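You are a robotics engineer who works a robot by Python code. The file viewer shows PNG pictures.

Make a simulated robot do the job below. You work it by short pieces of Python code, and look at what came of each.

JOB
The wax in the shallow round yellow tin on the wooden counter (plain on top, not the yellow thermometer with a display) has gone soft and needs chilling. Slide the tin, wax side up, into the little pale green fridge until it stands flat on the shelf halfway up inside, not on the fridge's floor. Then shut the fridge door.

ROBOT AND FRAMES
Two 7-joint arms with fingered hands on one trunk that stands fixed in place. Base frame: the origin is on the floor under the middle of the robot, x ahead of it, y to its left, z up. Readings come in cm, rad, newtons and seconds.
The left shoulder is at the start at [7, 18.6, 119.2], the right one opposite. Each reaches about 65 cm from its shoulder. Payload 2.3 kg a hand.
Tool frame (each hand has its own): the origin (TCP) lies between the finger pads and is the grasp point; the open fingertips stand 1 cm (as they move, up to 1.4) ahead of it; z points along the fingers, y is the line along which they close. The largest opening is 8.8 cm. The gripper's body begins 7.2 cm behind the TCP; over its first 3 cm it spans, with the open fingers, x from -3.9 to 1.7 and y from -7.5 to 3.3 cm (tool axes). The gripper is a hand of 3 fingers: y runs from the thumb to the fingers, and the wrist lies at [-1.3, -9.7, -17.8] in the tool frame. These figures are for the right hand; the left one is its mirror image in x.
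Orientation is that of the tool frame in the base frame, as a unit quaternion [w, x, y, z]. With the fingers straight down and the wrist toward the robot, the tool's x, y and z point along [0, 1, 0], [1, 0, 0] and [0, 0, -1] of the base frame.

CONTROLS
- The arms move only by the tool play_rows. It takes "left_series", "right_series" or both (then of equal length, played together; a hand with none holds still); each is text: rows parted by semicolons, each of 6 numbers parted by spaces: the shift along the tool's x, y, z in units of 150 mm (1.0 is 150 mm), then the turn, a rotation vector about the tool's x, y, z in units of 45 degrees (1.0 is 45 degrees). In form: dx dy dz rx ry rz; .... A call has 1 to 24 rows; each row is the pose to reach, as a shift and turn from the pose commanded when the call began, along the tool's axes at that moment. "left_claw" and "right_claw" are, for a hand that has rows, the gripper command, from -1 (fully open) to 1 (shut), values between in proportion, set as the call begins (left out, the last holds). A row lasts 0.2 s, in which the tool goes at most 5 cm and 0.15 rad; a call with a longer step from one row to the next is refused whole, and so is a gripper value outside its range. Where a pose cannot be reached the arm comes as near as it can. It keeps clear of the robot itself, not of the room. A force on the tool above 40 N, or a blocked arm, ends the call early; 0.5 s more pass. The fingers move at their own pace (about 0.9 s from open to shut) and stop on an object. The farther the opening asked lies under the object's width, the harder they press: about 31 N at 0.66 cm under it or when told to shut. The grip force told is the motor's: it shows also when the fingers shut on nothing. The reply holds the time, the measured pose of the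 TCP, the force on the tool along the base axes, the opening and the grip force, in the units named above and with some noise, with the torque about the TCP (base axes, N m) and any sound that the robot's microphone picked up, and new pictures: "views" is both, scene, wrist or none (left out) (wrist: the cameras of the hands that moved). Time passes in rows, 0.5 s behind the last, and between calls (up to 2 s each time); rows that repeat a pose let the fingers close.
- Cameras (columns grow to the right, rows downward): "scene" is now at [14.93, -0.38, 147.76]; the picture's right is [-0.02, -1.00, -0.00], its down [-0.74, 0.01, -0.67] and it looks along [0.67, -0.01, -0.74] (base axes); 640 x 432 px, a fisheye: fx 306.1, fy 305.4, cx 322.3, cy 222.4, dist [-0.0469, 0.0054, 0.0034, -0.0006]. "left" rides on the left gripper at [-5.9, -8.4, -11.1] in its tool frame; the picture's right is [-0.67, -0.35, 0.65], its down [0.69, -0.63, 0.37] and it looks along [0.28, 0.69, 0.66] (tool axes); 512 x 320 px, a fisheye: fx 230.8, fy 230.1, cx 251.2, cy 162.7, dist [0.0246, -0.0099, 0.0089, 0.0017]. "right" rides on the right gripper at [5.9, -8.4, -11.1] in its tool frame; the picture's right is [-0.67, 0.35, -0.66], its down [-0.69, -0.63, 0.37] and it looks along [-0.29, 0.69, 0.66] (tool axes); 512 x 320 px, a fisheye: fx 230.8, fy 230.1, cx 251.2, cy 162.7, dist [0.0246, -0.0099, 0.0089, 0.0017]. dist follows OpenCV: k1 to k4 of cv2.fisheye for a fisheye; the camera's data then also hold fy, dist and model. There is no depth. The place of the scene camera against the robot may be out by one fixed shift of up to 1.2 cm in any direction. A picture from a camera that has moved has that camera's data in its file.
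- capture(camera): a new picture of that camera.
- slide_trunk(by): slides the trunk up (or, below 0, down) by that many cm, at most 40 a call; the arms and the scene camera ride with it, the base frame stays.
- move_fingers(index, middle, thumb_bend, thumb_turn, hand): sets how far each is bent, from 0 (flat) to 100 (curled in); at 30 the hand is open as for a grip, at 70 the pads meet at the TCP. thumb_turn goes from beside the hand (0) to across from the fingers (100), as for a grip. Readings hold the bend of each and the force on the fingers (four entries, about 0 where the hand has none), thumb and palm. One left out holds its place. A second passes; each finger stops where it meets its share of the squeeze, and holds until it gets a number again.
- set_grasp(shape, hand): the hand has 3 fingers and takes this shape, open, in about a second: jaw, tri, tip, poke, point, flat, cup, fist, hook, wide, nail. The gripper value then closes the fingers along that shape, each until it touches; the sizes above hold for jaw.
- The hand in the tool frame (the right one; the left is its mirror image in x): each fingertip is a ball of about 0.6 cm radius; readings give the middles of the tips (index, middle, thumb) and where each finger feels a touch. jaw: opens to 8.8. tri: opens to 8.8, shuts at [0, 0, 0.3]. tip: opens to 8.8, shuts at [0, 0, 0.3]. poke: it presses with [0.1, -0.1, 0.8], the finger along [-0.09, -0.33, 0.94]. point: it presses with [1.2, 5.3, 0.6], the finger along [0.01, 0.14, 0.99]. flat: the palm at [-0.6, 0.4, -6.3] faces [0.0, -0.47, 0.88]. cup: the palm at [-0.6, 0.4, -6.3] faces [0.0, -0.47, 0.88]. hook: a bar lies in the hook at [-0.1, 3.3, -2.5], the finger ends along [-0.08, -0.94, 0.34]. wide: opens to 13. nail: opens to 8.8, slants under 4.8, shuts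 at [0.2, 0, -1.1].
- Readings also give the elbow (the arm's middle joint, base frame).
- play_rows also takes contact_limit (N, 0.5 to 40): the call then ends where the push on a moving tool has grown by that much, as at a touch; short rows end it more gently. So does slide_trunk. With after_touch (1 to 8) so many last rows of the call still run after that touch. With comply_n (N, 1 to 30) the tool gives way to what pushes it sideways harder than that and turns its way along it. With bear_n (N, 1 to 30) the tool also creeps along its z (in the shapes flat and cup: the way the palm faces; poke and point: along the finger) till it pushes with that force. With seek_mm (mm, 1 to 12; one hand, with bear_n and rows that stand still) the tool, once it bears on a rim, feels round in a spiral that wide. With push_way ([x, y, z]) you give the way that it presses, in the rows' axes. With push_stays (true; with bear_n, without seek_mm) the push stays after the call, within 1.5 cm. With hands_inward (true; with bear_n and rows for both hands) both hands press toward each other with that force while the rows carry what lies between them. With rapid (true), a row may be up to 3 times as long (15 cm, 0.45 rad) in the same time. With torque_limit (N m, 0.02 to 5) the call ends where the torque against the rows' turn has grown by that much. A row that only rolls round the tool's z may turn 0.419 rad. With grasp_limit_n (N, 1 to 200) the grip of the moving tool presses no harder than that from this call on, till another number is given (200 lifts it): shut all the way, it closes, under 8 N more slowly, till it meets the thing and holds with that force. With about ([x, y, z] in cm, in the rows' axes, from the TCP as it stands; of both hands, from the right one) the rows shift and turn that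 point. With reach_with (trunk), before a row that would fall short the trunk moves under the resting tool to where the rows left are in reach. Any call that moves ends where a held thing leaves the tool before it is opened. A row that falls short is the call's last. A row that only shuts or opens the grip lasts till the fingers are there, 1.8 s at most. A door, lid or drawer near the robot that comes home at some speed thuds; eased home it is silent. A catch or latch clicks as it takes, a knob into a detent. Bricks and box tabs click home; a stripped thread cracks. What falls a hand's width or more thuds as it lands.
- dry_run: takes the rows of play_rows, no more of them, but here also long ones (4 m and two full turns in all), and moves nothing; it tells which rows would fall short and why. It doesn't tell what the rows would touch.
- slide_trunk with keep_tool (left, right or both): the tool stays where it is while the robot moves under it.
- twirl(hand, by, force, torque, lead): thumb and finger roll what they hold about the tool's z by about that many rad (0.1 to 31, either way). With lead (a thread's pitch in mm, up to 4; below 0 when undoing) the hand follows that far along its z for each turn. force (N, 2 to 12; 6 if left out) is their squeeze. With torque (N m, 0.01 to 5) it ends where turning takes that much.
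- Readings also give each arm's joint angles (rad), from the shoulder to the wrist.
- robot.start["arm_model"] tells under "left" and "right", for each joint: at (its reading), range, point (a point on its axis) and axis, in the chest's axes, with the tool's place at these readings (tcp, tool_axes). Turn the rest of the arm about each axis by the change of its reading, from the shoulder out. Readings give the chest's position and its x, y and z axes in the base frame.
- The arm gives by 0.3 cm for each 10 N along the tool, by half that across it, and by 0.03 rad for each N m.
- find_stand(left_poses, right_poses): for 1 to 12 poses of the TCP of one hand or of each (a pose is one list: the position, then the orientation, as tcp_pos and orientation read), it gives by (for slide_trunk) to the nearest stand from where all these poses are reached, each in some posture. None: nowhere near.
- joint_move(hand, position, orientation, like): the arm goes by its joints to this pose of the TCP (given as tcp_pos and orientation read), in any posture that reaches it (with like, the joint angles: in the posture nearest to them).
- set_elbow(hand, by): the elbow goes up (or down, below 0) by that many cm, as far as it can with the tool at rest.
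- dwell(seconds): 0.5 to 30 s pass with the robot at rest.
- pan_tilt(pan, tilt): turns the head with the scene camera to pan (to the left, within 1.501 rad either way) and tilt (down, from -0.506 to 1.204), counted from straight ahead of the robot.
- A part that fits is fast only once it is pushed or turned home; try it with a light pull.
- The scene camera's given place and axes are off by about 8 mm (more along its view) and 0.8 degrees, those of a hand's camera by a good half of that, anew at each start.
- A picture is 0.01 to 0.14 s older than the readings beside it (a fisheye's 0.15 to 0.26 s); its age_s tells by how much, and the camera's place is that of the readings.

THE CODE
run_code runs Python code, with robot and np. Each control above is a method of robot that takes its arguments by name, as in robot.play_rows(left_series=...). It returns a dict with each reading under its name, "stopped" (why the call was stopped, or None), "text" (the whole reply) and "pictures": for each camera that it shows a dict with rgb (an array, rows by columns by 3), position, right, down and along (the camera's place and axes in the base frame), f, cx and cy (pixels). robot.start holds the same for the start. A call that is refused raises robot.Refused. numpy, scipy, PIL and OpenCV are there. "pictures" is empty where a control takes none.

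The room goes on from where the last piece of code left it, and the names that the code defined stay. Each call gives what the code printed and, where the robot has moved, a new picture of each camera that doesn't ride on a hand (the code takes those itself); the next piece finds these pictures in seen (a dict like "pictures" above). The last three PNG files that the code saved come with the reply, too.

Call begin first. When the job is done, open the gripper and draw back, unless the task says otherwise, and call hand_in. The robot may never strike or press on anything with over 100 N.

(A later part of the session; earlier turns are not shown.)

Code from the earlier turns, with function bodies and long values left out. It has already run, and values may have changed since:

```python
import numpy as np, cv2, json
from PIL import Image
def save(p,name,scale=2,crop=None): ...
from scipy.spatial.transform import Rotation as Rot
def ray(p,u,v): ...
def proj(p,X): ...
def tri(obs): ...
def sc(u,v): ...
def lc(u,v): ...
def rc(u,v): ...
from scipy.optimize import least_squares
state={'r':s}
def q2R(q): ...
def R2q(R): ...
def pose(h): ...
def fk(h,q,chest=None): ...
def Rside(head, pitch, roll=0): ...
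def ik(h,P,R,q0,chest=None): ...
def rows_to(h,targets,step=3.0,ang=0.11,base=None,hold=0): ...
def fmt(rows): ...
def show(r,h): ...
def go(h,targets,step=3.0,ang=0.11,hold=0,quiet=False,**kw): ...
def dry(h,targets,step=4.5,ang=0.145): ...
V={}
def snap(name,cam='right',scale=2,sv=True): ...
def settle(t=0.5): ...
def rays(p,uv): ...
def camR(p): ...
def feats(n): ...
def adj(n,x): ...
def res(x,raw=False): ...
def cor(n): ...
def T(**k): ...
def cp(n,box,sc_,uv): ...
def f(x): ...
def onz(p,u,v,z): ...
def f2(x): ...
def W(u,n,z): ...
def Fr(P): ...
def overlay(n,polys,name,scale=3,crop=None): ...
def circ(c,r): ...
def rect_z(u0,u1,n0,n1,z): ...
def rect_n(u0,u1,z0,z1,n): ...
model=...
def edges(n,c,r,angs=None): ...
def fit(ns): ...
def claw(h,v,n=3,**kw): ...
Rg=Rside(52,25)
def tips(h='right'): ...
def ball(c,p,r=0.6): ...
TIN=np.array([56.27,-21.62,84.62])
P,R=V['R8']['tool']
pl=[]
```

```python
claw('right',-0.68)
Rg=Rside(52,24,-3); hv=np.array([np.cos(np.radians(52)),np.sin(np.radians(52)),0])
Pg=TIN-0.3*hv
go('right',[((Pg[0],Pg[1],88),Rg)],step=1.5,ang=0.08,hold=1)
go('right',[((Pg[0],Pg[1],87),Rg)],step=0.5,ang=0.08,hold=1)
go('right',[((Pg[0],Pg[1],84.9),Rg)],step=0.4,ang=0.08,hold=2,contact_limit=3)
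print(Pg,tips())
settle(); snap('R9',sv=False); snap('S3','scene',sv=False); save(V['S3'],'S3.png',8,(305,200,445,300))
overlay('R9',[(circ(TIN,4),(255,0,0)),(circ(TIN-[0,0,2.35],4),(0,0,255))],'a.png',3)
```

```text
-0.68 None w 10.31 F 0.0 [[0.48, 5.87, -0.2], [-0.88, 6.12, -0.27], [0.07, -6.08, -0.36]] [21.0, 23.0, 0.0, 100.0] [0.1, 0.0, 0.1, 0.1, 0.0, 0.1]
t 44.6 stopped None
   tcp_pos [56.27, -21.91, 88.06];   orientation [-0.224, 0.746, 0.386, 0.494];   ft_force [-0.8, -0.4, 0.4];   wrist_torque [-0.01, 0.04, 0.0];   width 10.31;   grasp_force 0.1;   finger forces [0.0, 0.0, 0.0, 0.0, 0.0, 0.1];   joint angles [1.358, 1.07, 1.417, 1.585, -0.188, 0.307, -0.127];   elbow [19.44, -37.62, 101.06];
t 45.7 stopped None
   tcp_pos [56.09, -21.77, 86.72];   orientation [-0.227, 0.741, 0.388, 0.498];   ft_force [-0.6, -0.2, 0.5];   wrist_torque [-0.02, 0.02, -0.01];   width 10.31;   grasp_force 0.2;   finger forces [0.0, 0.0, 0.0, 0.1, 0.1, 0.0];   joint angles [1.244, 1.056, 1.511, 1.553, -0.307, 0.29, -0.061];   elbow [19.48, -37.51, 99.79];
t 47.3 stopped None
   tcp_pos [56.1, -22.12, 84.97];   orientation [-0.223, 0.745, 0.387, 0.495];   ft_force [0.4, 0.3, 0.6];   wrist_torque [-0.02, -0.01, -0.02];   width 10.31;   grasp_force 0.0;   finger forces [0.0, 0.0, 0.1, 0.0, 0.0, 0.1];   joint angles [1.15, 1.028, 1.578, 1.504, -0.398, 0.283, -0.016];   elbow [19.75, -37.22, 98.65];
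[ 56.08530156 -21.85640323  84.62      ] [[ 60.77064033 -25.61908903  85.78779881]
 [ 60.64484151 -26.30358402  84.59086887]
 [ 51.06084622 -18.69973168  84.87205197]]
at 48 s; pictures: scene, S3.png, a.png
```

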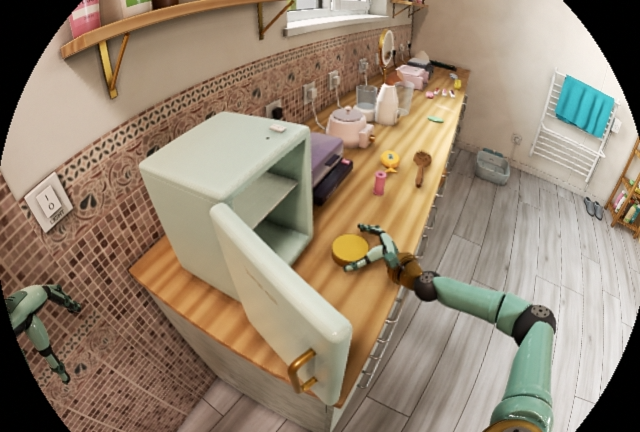

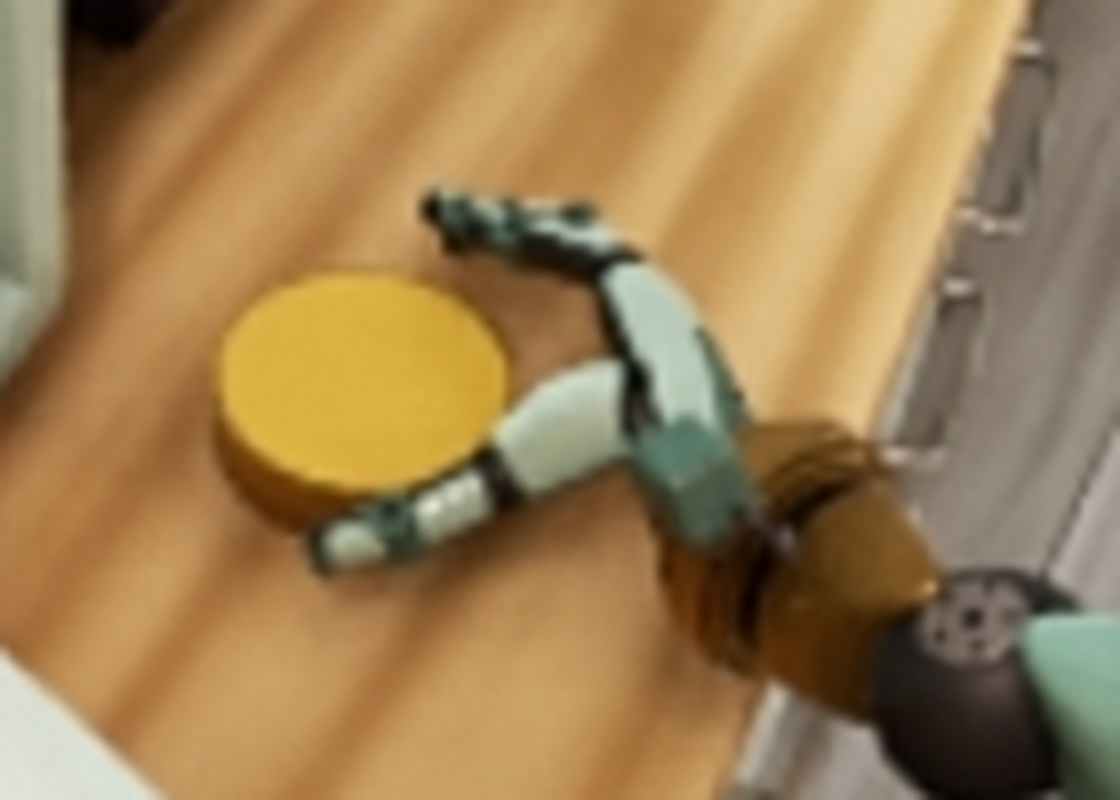

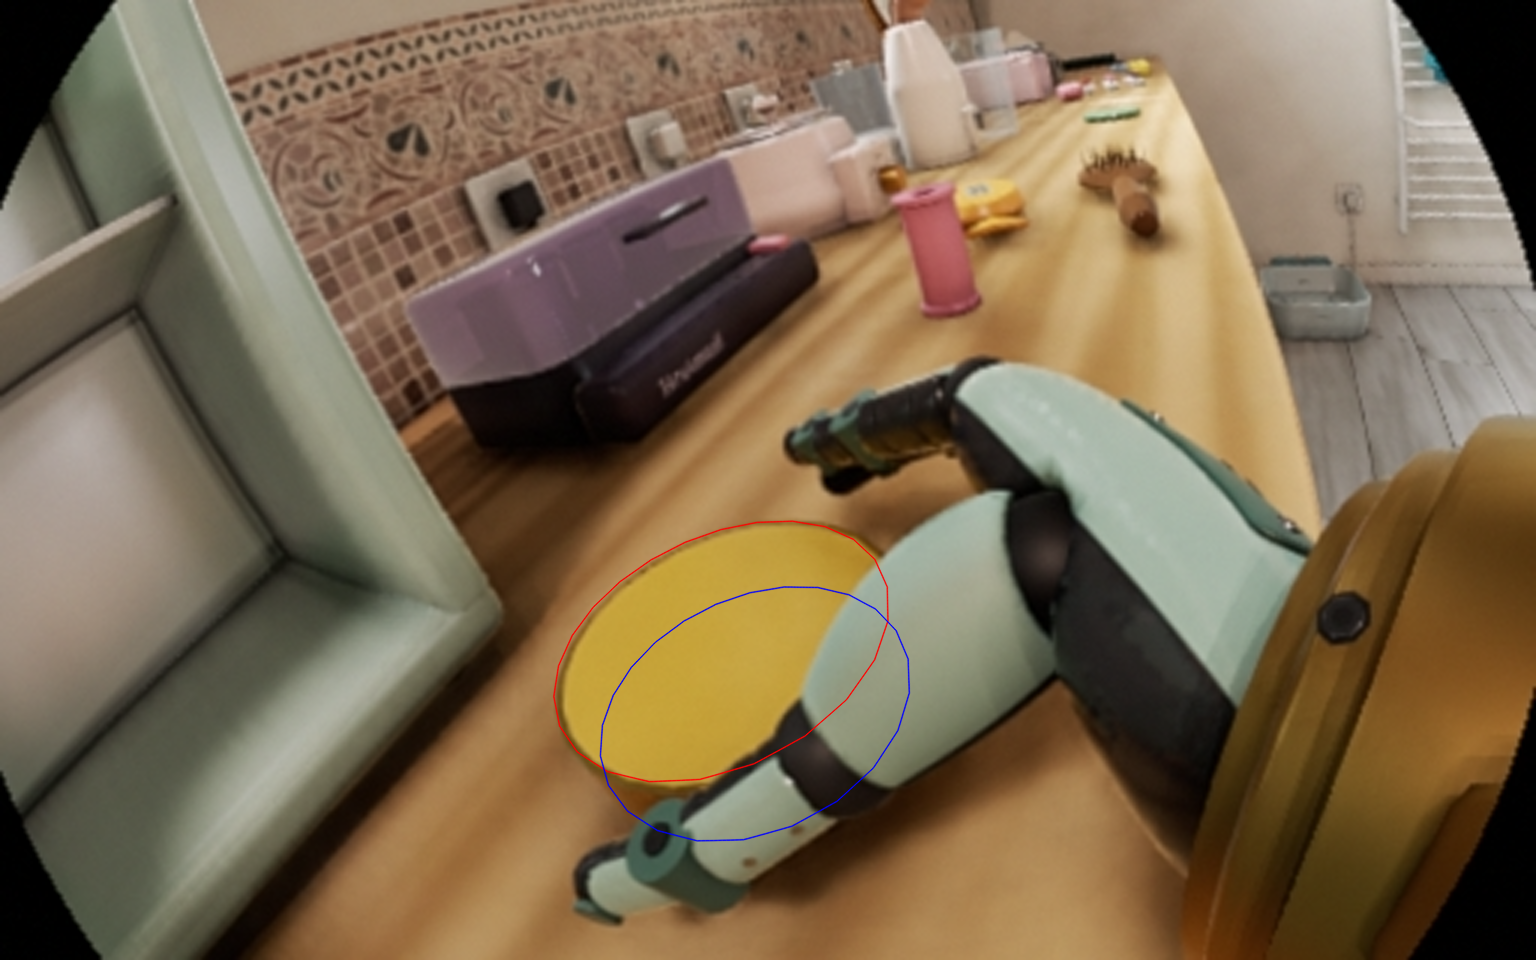

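```python
def rel(h,d,n=4,hold=0,quiet=False,**kw):
    P,R=pose(h); d=np.array(d,float)
    rows=[np.r_[R.T@d*(i/n)/15,0,0,0] for i in range(1,n+1)]; rows+=[rows[-1]]*hold
    if 'claw' in kw: kw[h+'_claw']=kw.pop('claw')
    r=robot.play_rows(**{h+'_series':fmt(rows)},**kw); state['r']=r
    if not quiet: show(r,h)
    return r
r=rel('right',[0.05,0.2,-2.0],n=16,contact_limit=2.5)
print(r['text']); print(tips())
```

```text
t 51.3 stopped None
   tcp_pos [56.27, -21.92, 83.04];   orientation [-0.223, 0.745, 0.387, 0.495];   ft_force [1.4, 1.0, 0.4];   wrist_torque [0.01, 0.01, 0.02];   width 10.31;   grasp_force 0.0;   finger forces [0.0, 0.0, 0.0, 0.0, 0.0, 0.0];   joint angles [1.042, 0.986, 1.667, 1.445, -0.513, 0.269, 0.042];   elbow [19.79, -36.29, 97.39];
time_s: 51.3
left_tcp_pos: [32.02, 24.03, 106.96]
left_orientation: [-0.002, 0.706, 0.708, -0.001]
left_ft_force: [0.1, -0.3, -1.1]
left_wrist_torque: [0.0, -0.03, -0.03]
left_width: 8.76
left_grasp_force: 0.0
left_shape: jaw
left_bend: [30.0, 30.0, 30.0, 97.0]
left_finger forces: [0.1, 0.1, 0.0, 0.1, 0.0, 0.0]
left_fingertips: [[-0.43, 4.84, 0.12], [0.95, 5.02, 0.33], [-0.04, -4.99, 0.11]]
left_joint angles: [2.712, 1.234, 1.344, 2.08, 1.827, 1.703, -2.299]
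left_elbow: [11.28, 39.5, 112.9]
right_tcp_pos: [56.27, -21.92, 83.04]
right_orientation: [-0.223, 0.745, 0.387, 0.495]
right_ft_force: [1.4, 1.0, 0.4]
right_wrist_torque: [0.01, 0.01, 0.02]
right_width: 10.31
right_grasp_force: 0.0
right_shape: wide
right_bend: [21.0, 23.0, 0.0, 100.0]
right_finger forces: [0.0, 0.0, 0.0, 0.0, 0.0, 0.0]
right_fingertips: [[0.48, 5.87, -0.2], [-0.88, 6.12, -0.27], [0.07, -6.08, -0.36]]
right_joint angles: [1.042, 0.986, 1.667, 1.445, -0.513, 0.269, 0.042]
right_elbow: [19.79, -36.29, 97.39]
right joints allow a turn about the tool's z of: [0.698, 0.0]
trunk travel left (down, up): [-60.0, 24.0]
chest position: [0.53, -0.08, 104.17]
chest axes: [[1.0, 0.0, -0.0039], [0.0, 1.0, 0.0001], [0.0039, -0.0001, 1.0]]
head pan, tilt: [-0.298, 0.752]
[[ 60.94064033 -25.41908903  83.85779881]
 [ 60.81484151 -26.10358402  82.66086887]
 [ 51.23084622 -18.49973168  82.94205197]]
at 51 s; pictures: scene
```

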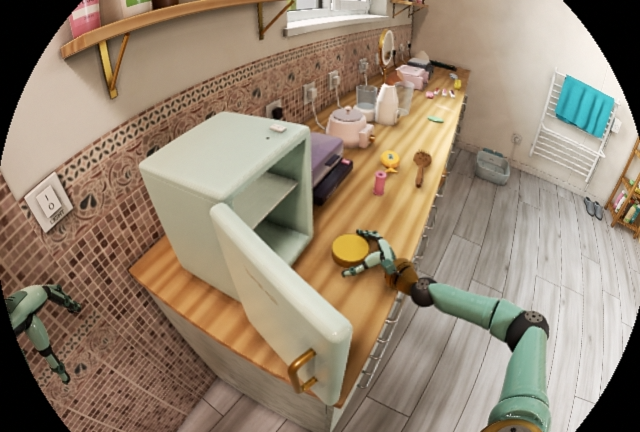

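```python
settle(); snap('R10',sv=False)
overlay('R10',[(circ(TIN,4),(255,0,0)),(circ(TIN-[0,0,2.35],4),(0,0,255))],'a.png',4,(130,90,400,320))
r=rel('right',[0,0,-0.6],n=10,contact_limit=2.5)
print([l for l in r['text'].split('\n') if 'touch' in l]); print(tips())
r=settle(1.0); show(r,'right')
```

```text
t 53.8 stopped stopped in row 7 (right hand): the force on the tool changed by as much as was asked; the commanded pose now lies on the row's line, as far along as the tool got
   tcp_pos [56.15, -21.75, 82.76];   orientation [-0.221, 0.744, 0.388, 0.497];   ft_force [-1.2, -0.9, 3.2];   wrist_torque [-0.12, -0.14, -0.01];   width 10.37;   grasp_force 0.0;   finger forces [0.0, 2.9, 0.1, 0.0, 0.0, 0.0];   joint angles [1.025, 0.977, 1.684, 1.435, -0.536, 0.269, 0.051];   elbow [19.55, -36.12, 96.79];
['right_touch: [-, [-1.15, 6.35, 0.17], -]']
[[ 60.81352963 -25.25027662  83.61255792]
 [ 60.69445235 -25.93706229  82.41625276]
 [ 51.11362129 -18.32689788  82.62523569]]
t 54.8 stopped None
   tcp_pos [56.19, -21.75, 82.78];   orientation [-0.22, 0.744, 0.389, 0.497];   ft_force [0.3, 0.3, 4.2];   wrist_torque [-0.12, -0.17, 0.0];   width 10.38;   grasp_force 0.0;   finger forces [0.0, 3.4, 0.0, 0.0, 0.0, 0.0];   joint angles [1.023, 0.977, 1.686, 1.433, -0.539, 0.267, 0.051];   elbow [19.55, -36.12, 96.79];
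at 55 s; pictures: scene, a.png
```

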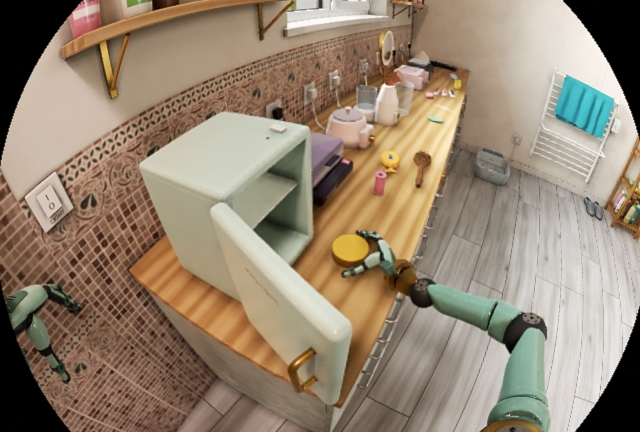

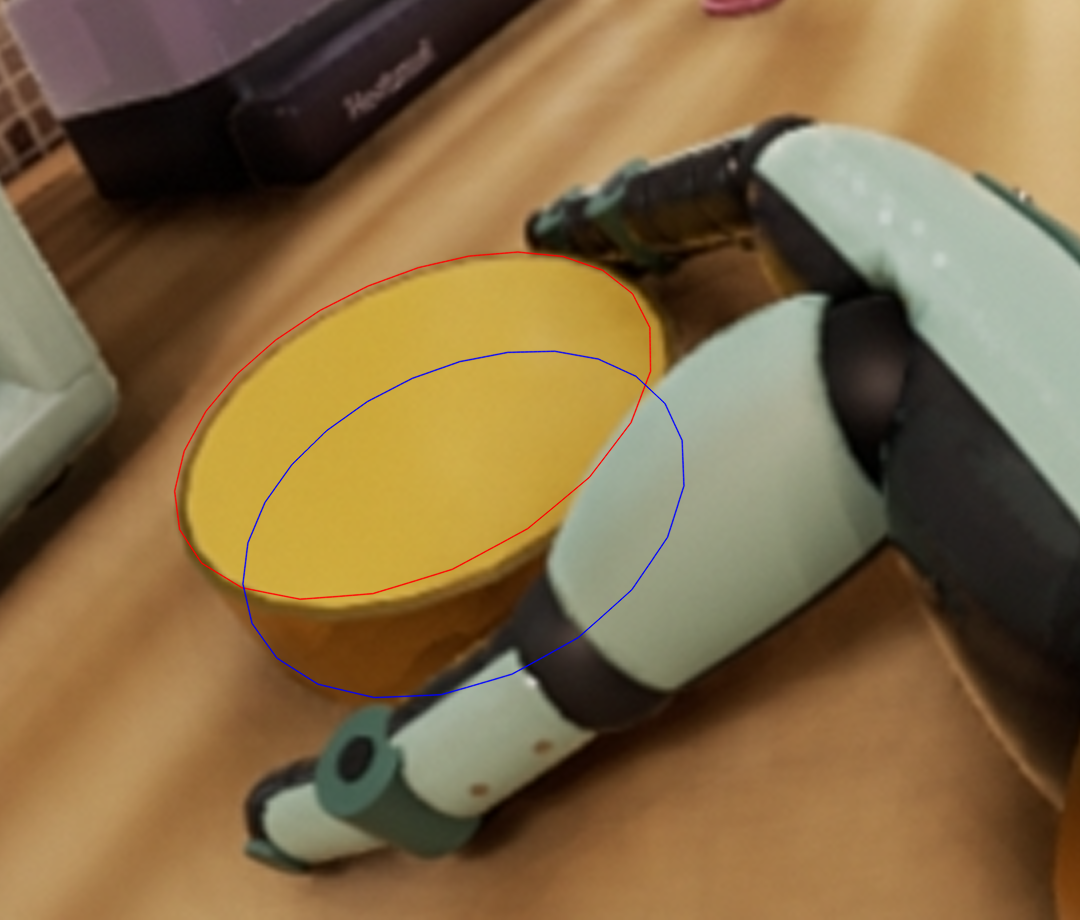

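```python
r=rel('right',[-0.08,-0.2,0.6],n=4,hold=2); print(tips())
r=claw('right',-0.45,n=3); print(tips(),r['right_ft_force'])
r=claw('right',1,n=6,grasp_limit_n=12)
def touch(r,h='right'): print([l for l in r['text'].split('\n') if l.startswith(h+'_touch') or 'sound' in l or 'heard' in l])
show(r,'right'); touch(r); print(tips())
settle(); snap('R11',sv=False); snap('S4','scene',sv=False); save(V['S4'],'S4.png',8,(305,200,445,300))
overlay('R11',[(circ(TIN,4),(255,0,0))],'a.png',4,(130,90,400,320))
```

```text
t 56.0 stopped None
   tcp_pos [56.07, -22.24, 83.31];   orientation [-0.222, 0.745, 0.387, 0.496];   ft_force [-0.2, -0.4, 0.9];   wrist_torque [-0.01, -0.03, -0.03];   width 10.39;   grasp_force 0.1;   finger forces [0.0, 0.0, 0.1, 0.0, 0.0, 0.1];   joint angles [1.058, 1.002, 1.655, 1.457, -0.499, 0.265, 0.038];   elbow [19.45, -36.62, 97.1];
[[ 60.73374371 -25.74520199  84.14087522]
 [ 60.38857355 -26.51986195  82.79921225]
 [ 51.03600124 -18.81257296  83.19819519]]
-0.45 None w 9.58 F 0.0 [[0.47, 5.25, -0.02], [-0.94, 5.36, 0.21], [0.05, -5.31, -0.04]] [29.0, 28.0, 38.0, 97.0] [0.1, 0.1, 0.0, 0.0, 0.0, 0.0]
[[ 60.33974418 -25.22693721  84.02513162]
 [ 60.26384518 -25.63127302  82.65259678]
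 [ 51.82684184 -19.03451022  83.08985541]] [0.1, 0.4, -0.9]
1 None w 7.64 F 11.8 [[0.54, 4.3, 0.43], [-0.92, 4.19, 0.38], [0.01, -4.72, 0.19]] [36.0, 37.0, 34.0, 98.0] [7.2, 5.5, 0.0, 0.0, 12.5, 0.1]
t 59.1 stopped None
   tcp_pos [56.09, -22.23, 83.31];   orientation [-0.222, 0.745, 0.387, 0.496];   ft_force [-0.5, -0.4, 1.1];   wrist_torque [0.02, 0.02, 0.0];   width 7.64;   grasp_force 11.8;   finger forces [7.2, 5.5, 0.0, 0.0, 12.5, 0.1];   joint angles [1.058, 1.002, 1.655, 1.456, -0.499, 0.264, 0.038];   elbow [19.45, -36.62, 97.1];
['right_touch: [[0.56, 3.91, -0.53], [-0.88, 3.81, 0.5], [0.02, -4.34, -0.2]]']
[[ 59.87262075 -24.31857871  83.85416835]
 [ 59.45220069 -24.80840095  82.53905575]
 [ 52.43904783 -19.24954278  82.99058956]]
at 60 s; pictures: scene, S4.png, a.png
```

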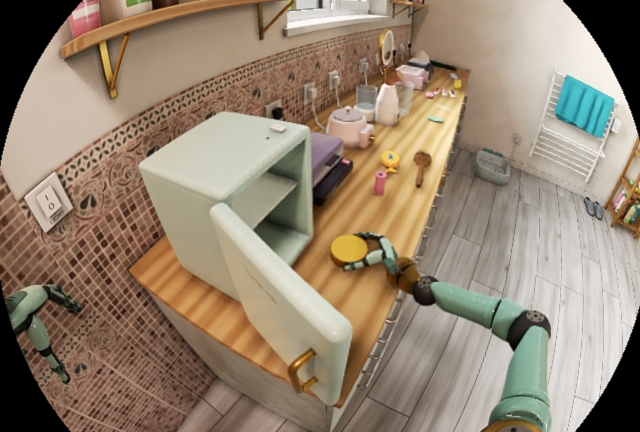

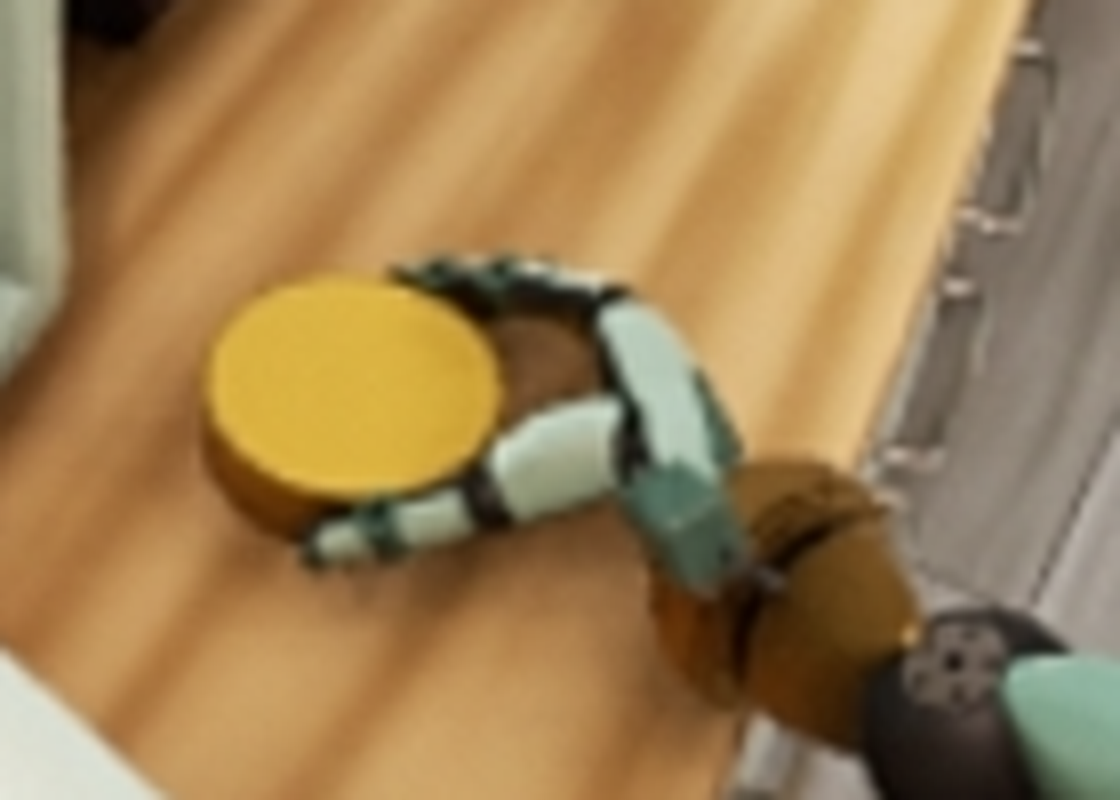

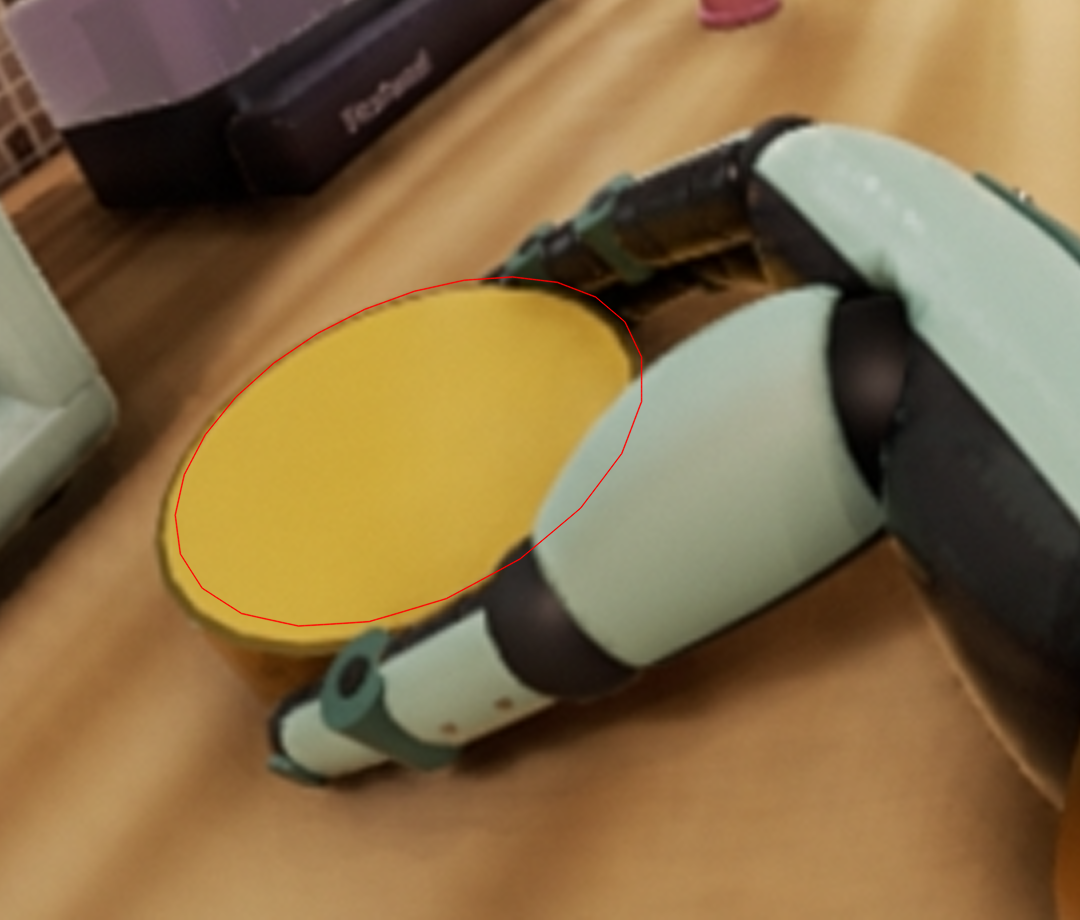

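```python
def fit_tin(n,c0,fixz=None,r=None,tilt=False):
    p,e=edges(n,np.array(c0),3.95)
    def f(x):
        z=x[2] if fixz is None else fixz; rr=r if r else x[2]
        return [np.linalg.norm(onz(p,u,v,z)[:2]-x[:2])-rr for u,v in e]
    o=least_squares(f,[c0[0],c0[1],c0[2] if fixz is None else 4],loss='soft_l1',f_scale=.03); print(o.x.round(2),len(e),np.median(np.abs(o.fun)).round(3)); return o.x
x=fit_tin('R11',[55.95,-21.4,84.5],r=3.92)
Pgr,Rgr=pose('right'); print(Pgr)
f0=settle(1.5)['right_ft_force']
r=rel('right',[0,0,3],n=8,hold=2); touch(r)
f1=settle(1.5)['right_ft_force']; print(f0,f1)
snap('R12',sv=False)
a=V['R11']['rgb'][90:320,130:400]; b=V['R12']['rgb'][90:320,130:400]
Image.fromarray(np.hstack([a,b])).resize((270*2*3,230*3),Image.LANCZOS).save('a.png')
```

```text
[ 55.91 -21.42  84.72] 35 0.011
[ 56.09 -22.22  83.32]
t 63.2 stopped None
   tcp_pos [56.04, -21.93, 86.36];   orientation [-0.223, 0.745, 0.387, 0.496];   ft_force [-0.5, -0.2, -1.3];   wrist_torque [-0.02, 0.03, 0.01];   width 7.61;   grasp_force 11.7;   finger forces [6.1, 5.9, 0.0, 0.0, 11.7, 0.1];   joint angles [1.248, 1.054, 1.496, 1.55, -0.316, 0.298, -0.052];   elbow [19.52, -37.49, 99.66];
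['right_touch: [[0.68, 3.84, -0.41], [-0.87, 3.74, 0.38], [0.05, -4.37, -0.2]]']
[0.7, 0.4, 0.5] [0.3, 0.1, -1.6]
at 65 s; pictures: scene, a.png
```

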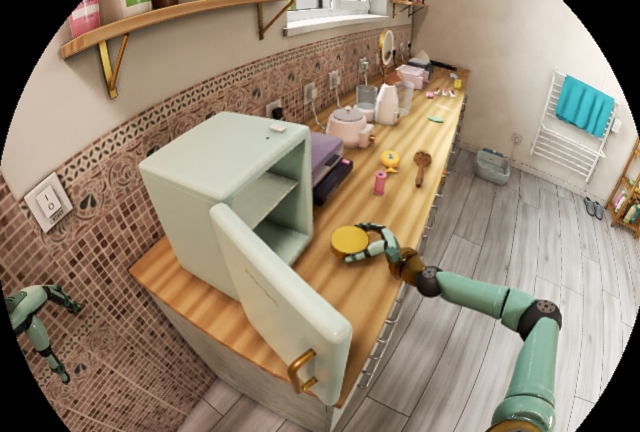

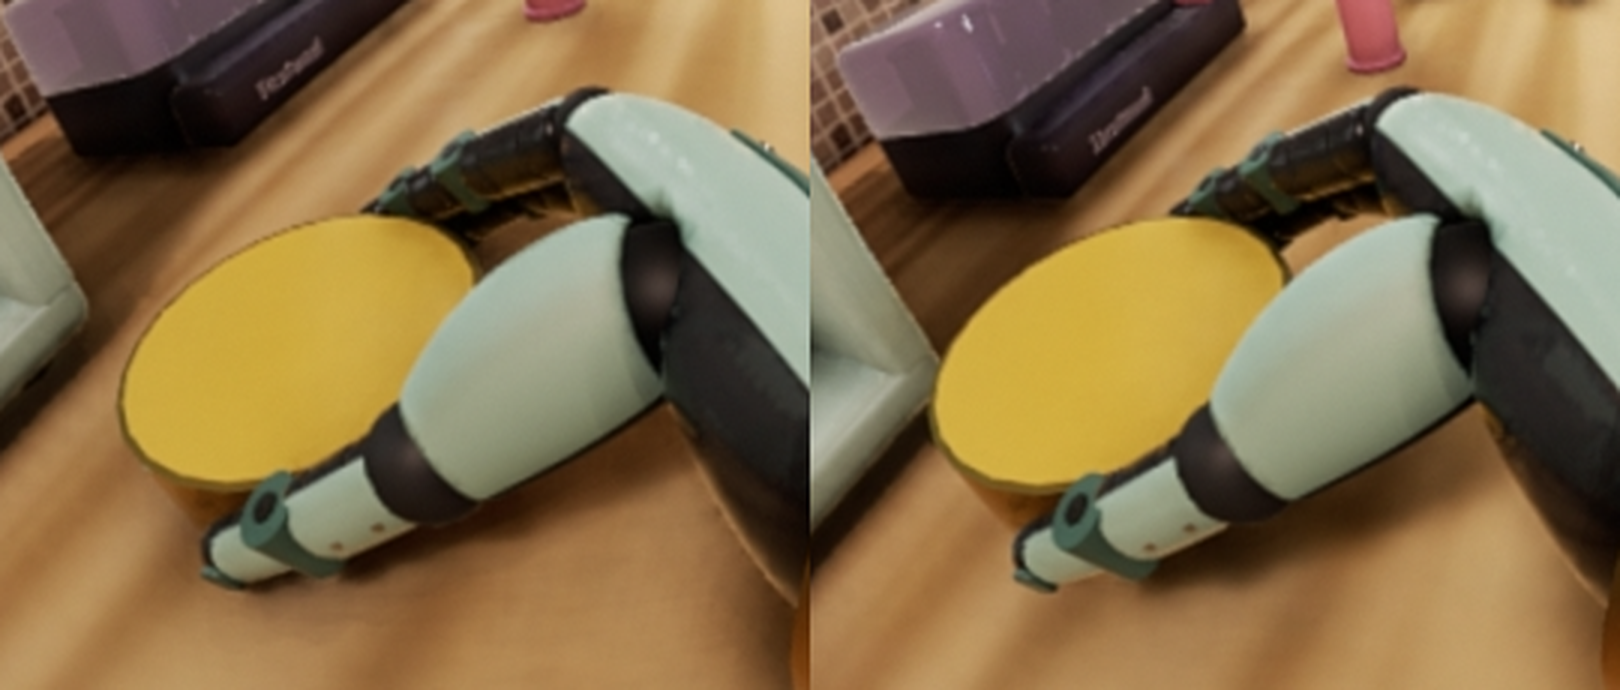

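```python
off=Rgr.T@(np.array([55.91,-21.42,Pgr[2]])-Pgr); print(off)
Ri=Rot.from_rotvec([0,0,np.radians(23)]).as_matrix()@Rgr
def tcp_for(u,n,z): return W(u,n,z)-Ri@off
tg=[(tcp_for(54,24,95),Rot.from_rotvec([0,0,np.radians(5)]).as_matrix()@Rgr),(tcp_for(49,25,101.5),Rot.from_rotvec([0,0,np.radians(14)]).as_matrix()@Rgr),(tcp_for(44,27,102),Ri)]
dry('right',tg+[(tcp_for(44,42,102),Ri)])
r=go('right',tg,step=1.2,ang=0.04,hold=1); touch(r)
settle(); snap('R13',sv=False); snap('S5','scene',sv=False); save(V['S5'],'S5.png',4,(180,100,480,320))
overlay('R13',model,'a.png',3)
print(Fr(pose('right')[0]))
```

```text
[ 0.24756721 -0.62496537  0.4696049 ]
10 every row is in reach
right fingertips at the last pose, as now bent (base frame): [[65.5, -2.6, 102.5], [65.4, -3.3, 101.2], [56.7, -0.9, 101.6]]
t 69.4 stopped None
   tcp_pos [50.55, -12.68, 102.08];   orientation [-0.32, 0.653, 0.528, 0.439];   ft_force [0.4, 0.2, -1.0];   wrist_torque [-0.04, 0.01, 0.0];   width 7.62;   grasp_force 12.5;   finger forces [5.1, 5.8, 0.0, 0.0, 10.7, 0.0];   joint angles [2.36, 0.951, 0.663, 1.815, 0.314, -0.021, -0.248];   elbow [18.65, -36.35, 113.16];
['right_touch: [[0.49, 3.75, -0.33], [-0.93, 3.8, 0.41], [0.02, -4.38, -0.26]]']
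[ 44.72  26.79 102.06]
at 70 s; pictures: scene, S5.png, a.png
```

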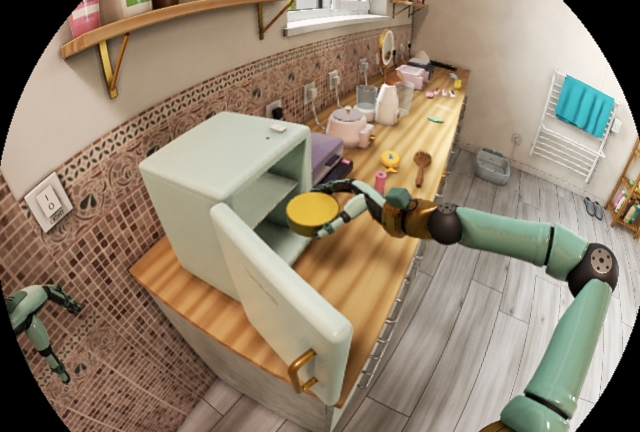

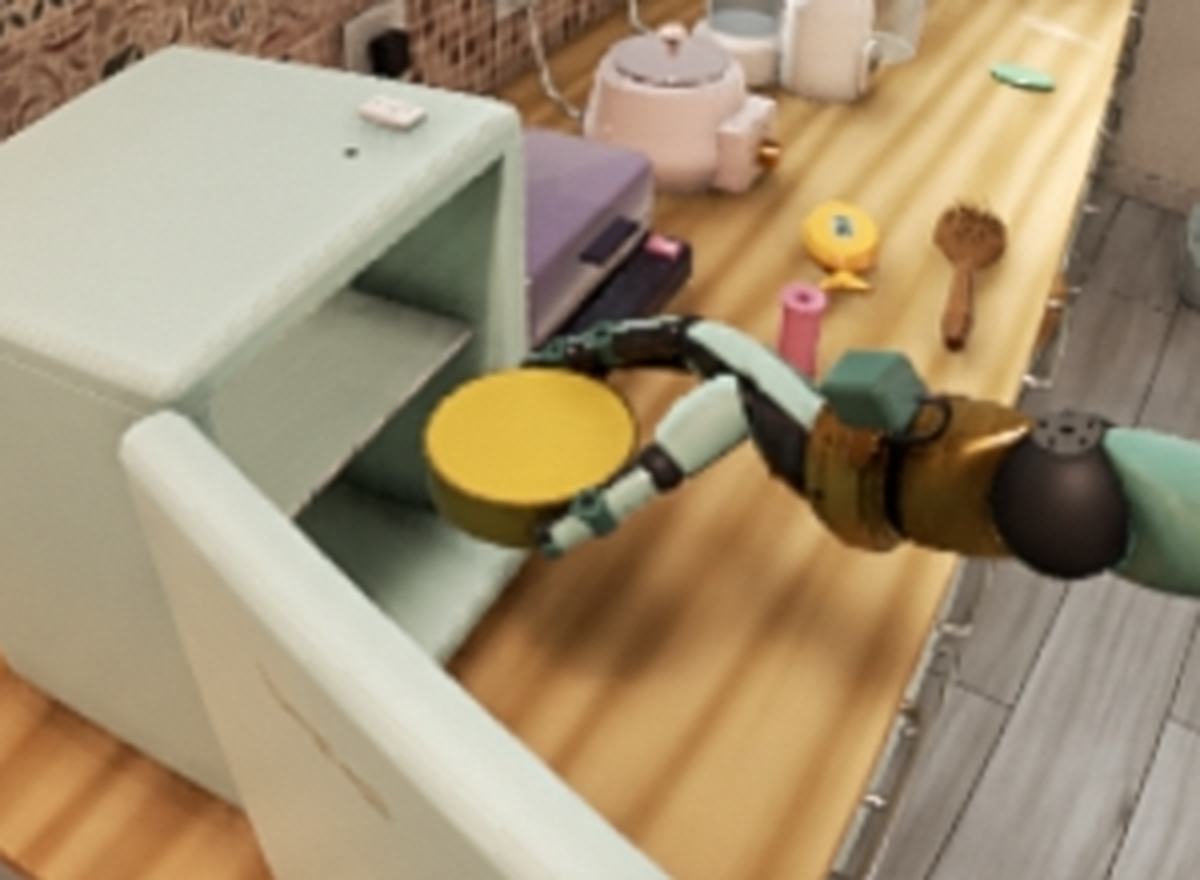

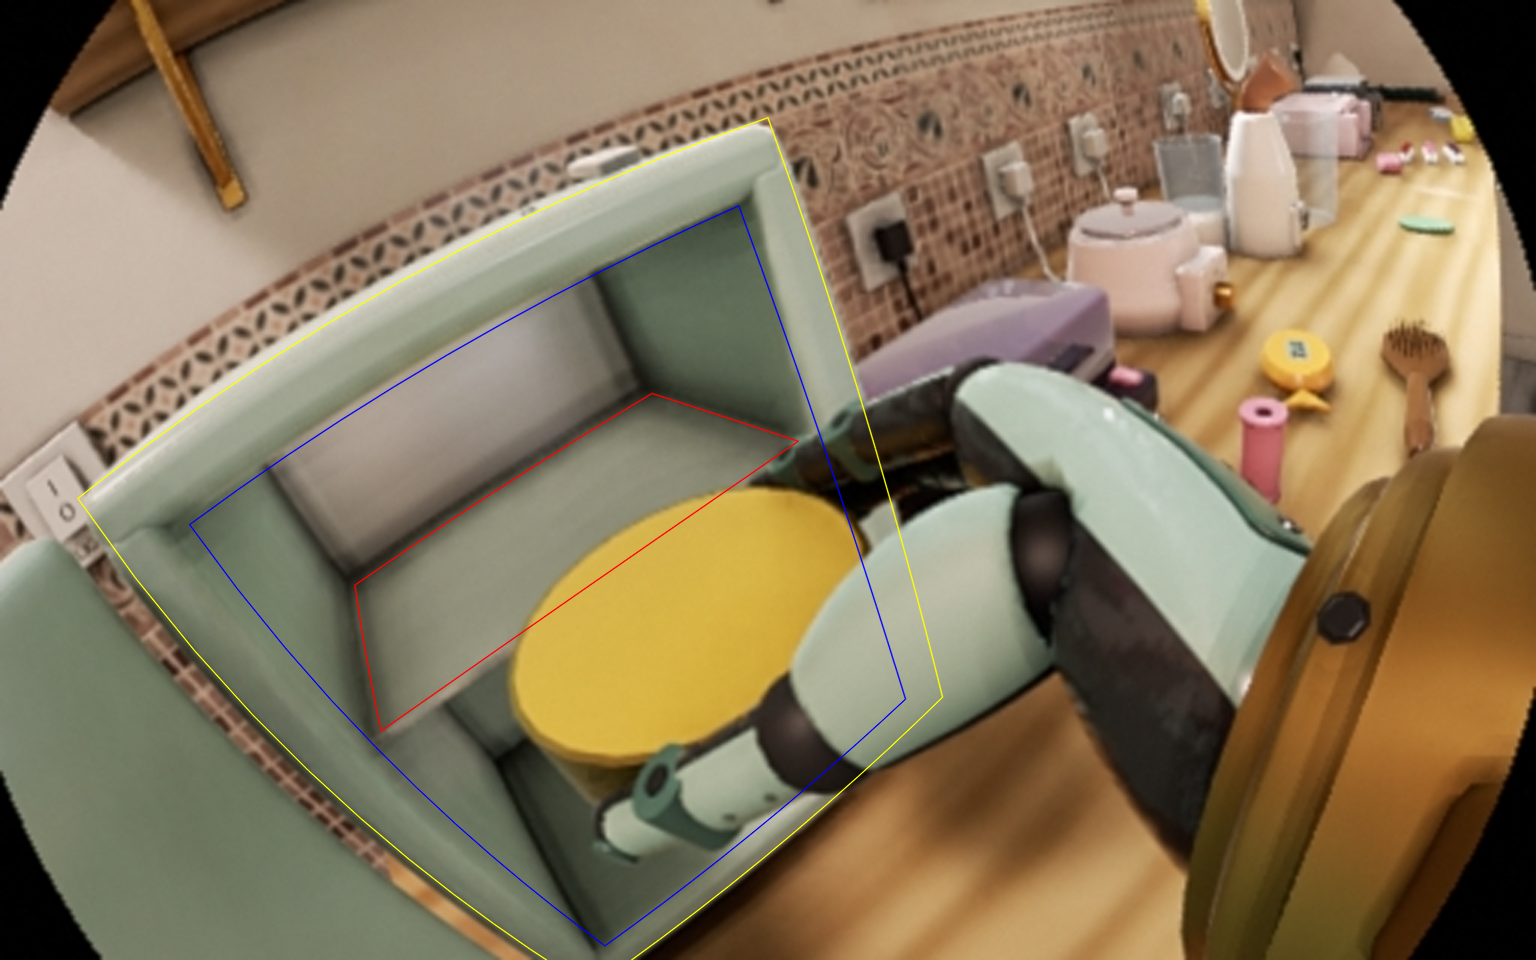

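```python
r=go('right',[(tcp_for(44,36,101.8),Ri)],step=0.6,hold=1,contact_limit=3); touch(r)
settle(); snap('R14',sv=False); snap('S6','scene',sv=False); save(V['S6'],'S6.png',5,(180,100,420,280))
overlay('R14',model,'a.png',3)
print(Fr(pose('right')[0]),Fr(V['R14']['position']))
```

```text
t 74.7 stopped None
   tcp_pos [57.36, -6.53, 101.9];   orientation [-0.314, 0.654, 0.527, 0.442];   ft_force [-0.3, 0.2, -1.9];   wrist_torque [-0.01, 0.01, -0.03];   width 7.62;   grasp_force 11.9;   finger forces [4.9, 5.8, 0.0, 0.0, 10.4, 0.1];   joint angles [2.087, 0.607, 0.866, 1.433, 0.365, -0.016, -0.192];   elbow [24.97, -29.97, 112.74];
['right_touch: [[0.56, 3.82, -0.3], [-0.95, 3.78, 0.39], [-0.07, -4.31, -0.15]]']
[ 45.18  35.93 101.9 ] [ 41.41  24.76 111.34]
at 75 s; pictures: scene, S6.png, a.png
```

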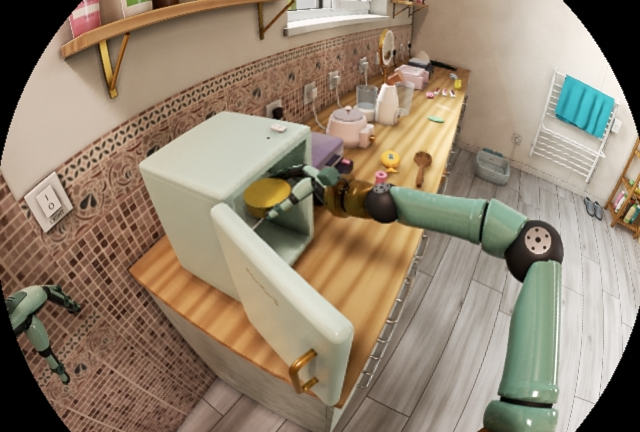

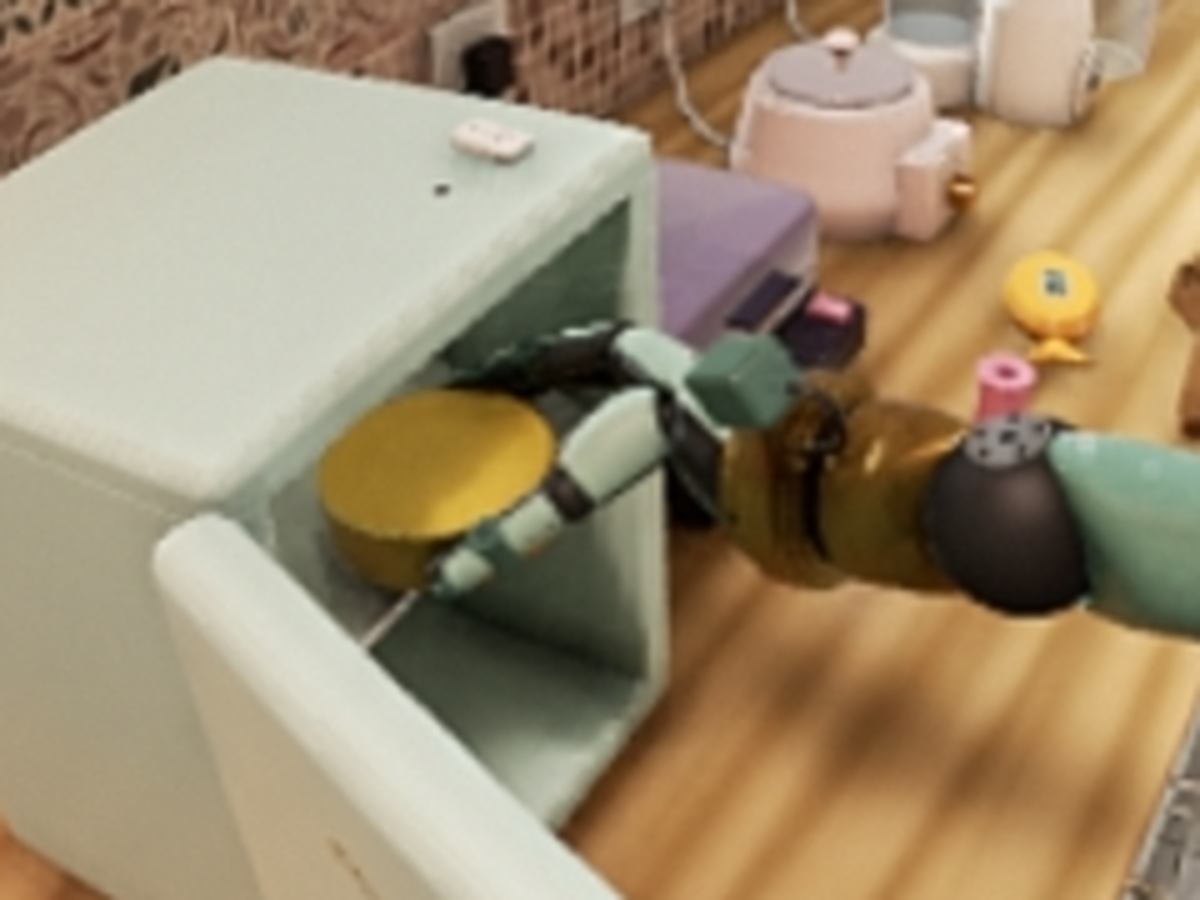

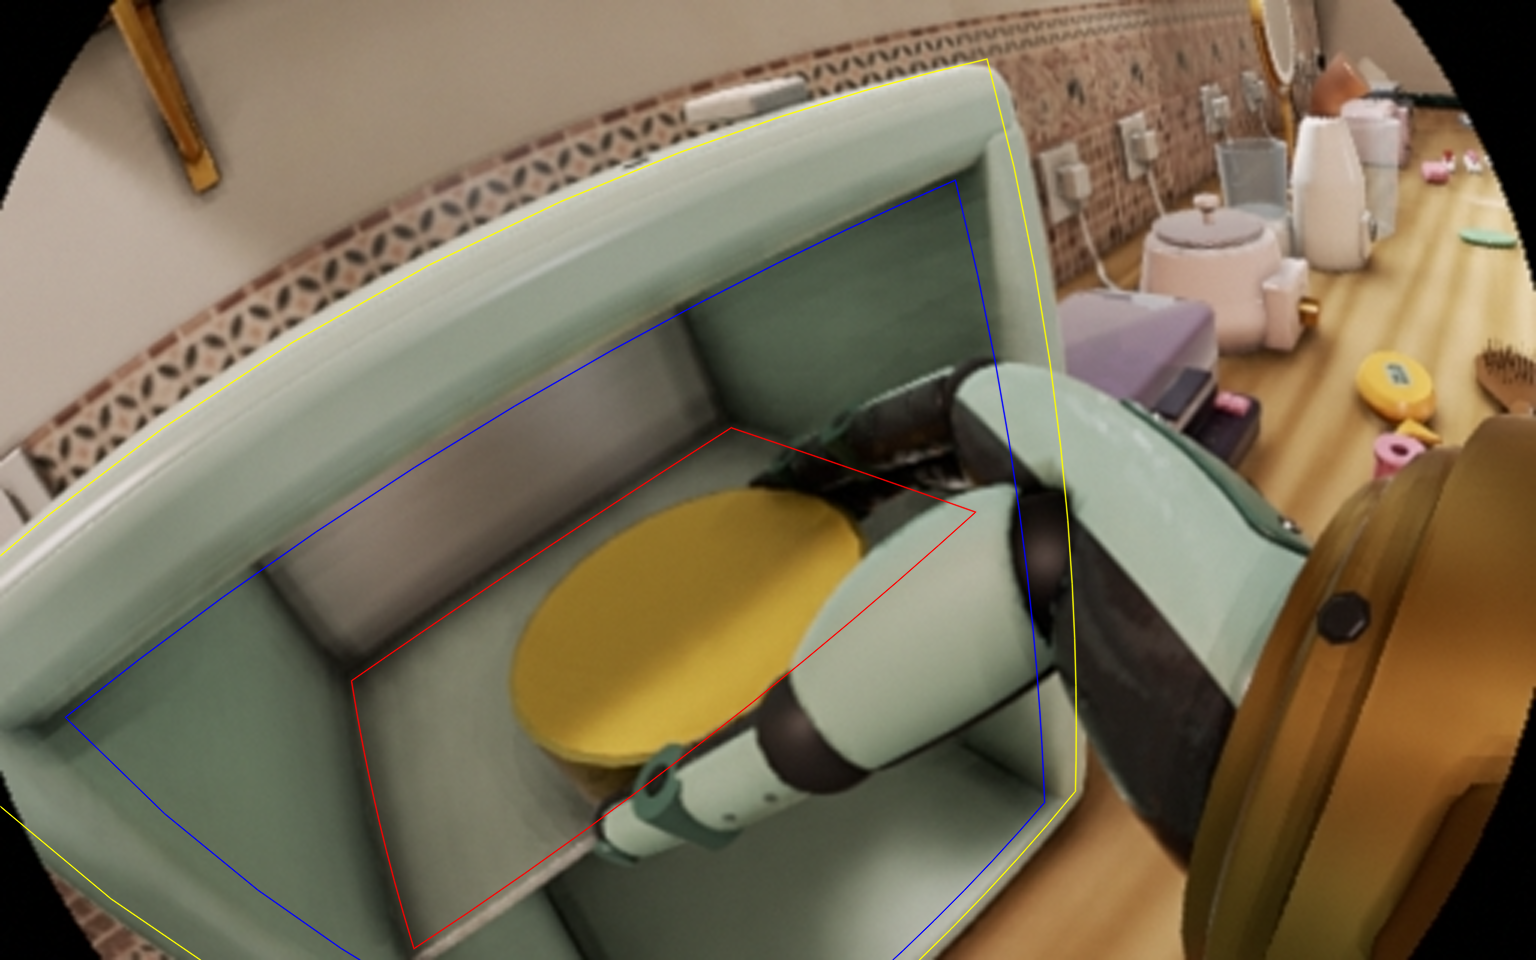

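```python
r=go('right',[(tcp_for(43.4,41.6,101.55),Ri)],step=0.5,hold=1,contact_limit=3); touch(r)
print(Fr(pose('right')[0]))
if r['stopped'] is None:
    print(settle(1.0)['right_ft_force'])
    r=rel('right',[0,0,-1.3],n=16,contact_limit=2.5); touch(r)
    r=settle(1.0); show(r,'right')
snap('R15',sv=False); snap('S7','scene',sv=False); save(V['S7'],'S7.png',5,(180,100,420,280))
overlay('R15',model,'a.png',3)
P,R=pose('right'); print(Fr(P),Fr(P+R@off),Fr(V['R15']['position']),[Fr(t) for t in tips()])
```

```text
t 78.1 stopped None
   tcp_pos [60.63, -1.79, 101.46];   orientation [-0.318, 0.651, 0.529, 0.442];   ft_force [0.2, -0.7, -1.7];   wrist_torque [0.0, 0.01, -0.01];   width 8.13;   grasp_force 12.0;   finger forces [4.5, 6.5, 0.0, 0.0, 10.9, 0.0];   joint angles [1.986, 0.361, 0.876, 1.136, 0.407, -0.077, -0.136];   elbow [27.7, -24.87, 111.66];
['right_touch: [[0.55, 3.92, -0.22], [-0.9, 3.88, 0.4], [-0.17, -4.2, -0.46]]']
[ 44.14  41.61 101.46]
[0.0, -0.5, -0.7]
t 81.9 stopped stopped in row 12 (right hand): the force on the tool changed by as much as was asked; the commanded pose now lies on the row's line, as far along as the tool got
   tcp_pos [60.46, -1.86, 100.89];   orientation [-0.319, 0.65, 0.529, 0.443];   ft_force [0.2, 0.4, 1.4];   wrist_torque [-0.02, -0.04, -0.01];   width 7.66;   grasp_force 12.3;   finger forces [4.5, 6.7, 0.0, 0.0, 10.7, 0.1];   joint angles [1.958, 0.375, 0.906, 1.147, 0.394, -0.058, -0.157];   elbow [27.82, -25.29, 111.02];
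['right_touch: [[0.48, 3.93, -0.25], [-0.82, 3.8, 0.4], [0.0, -4.25, -0.18]]']
t 82.9 stopped None
   tcp_pos [60.43, -1.83, 100.88];   orientation [-0.319, 0.65, 0.53, 0.442];   ft_force [0.1, -1.0, -0.5];   wrist_torque [0.03, 0.03, 0.02];   width 8.17;   grasp_force 12.1;   finger forces [4.6, 6.8, 0.0, 0.0, 11.2, 0.0];   joint angles [1.96, 0.375, 0.904, 1.148, 0.394, -0.058, -0.155];   elbow [27.82, -25.29, 111.02];
[ 44.02  41.44 100.88] [ 43.21  41.56 100.88] [ 40.27  30.3  110.29] [array([ 47.41,  44.16, 101.38]), array([ 47.68,  43.59, 100.2 ]), array([ 39.83,  39.12, 100.62])]
at 83 s; pictures: scene, S7.png, a.png
```

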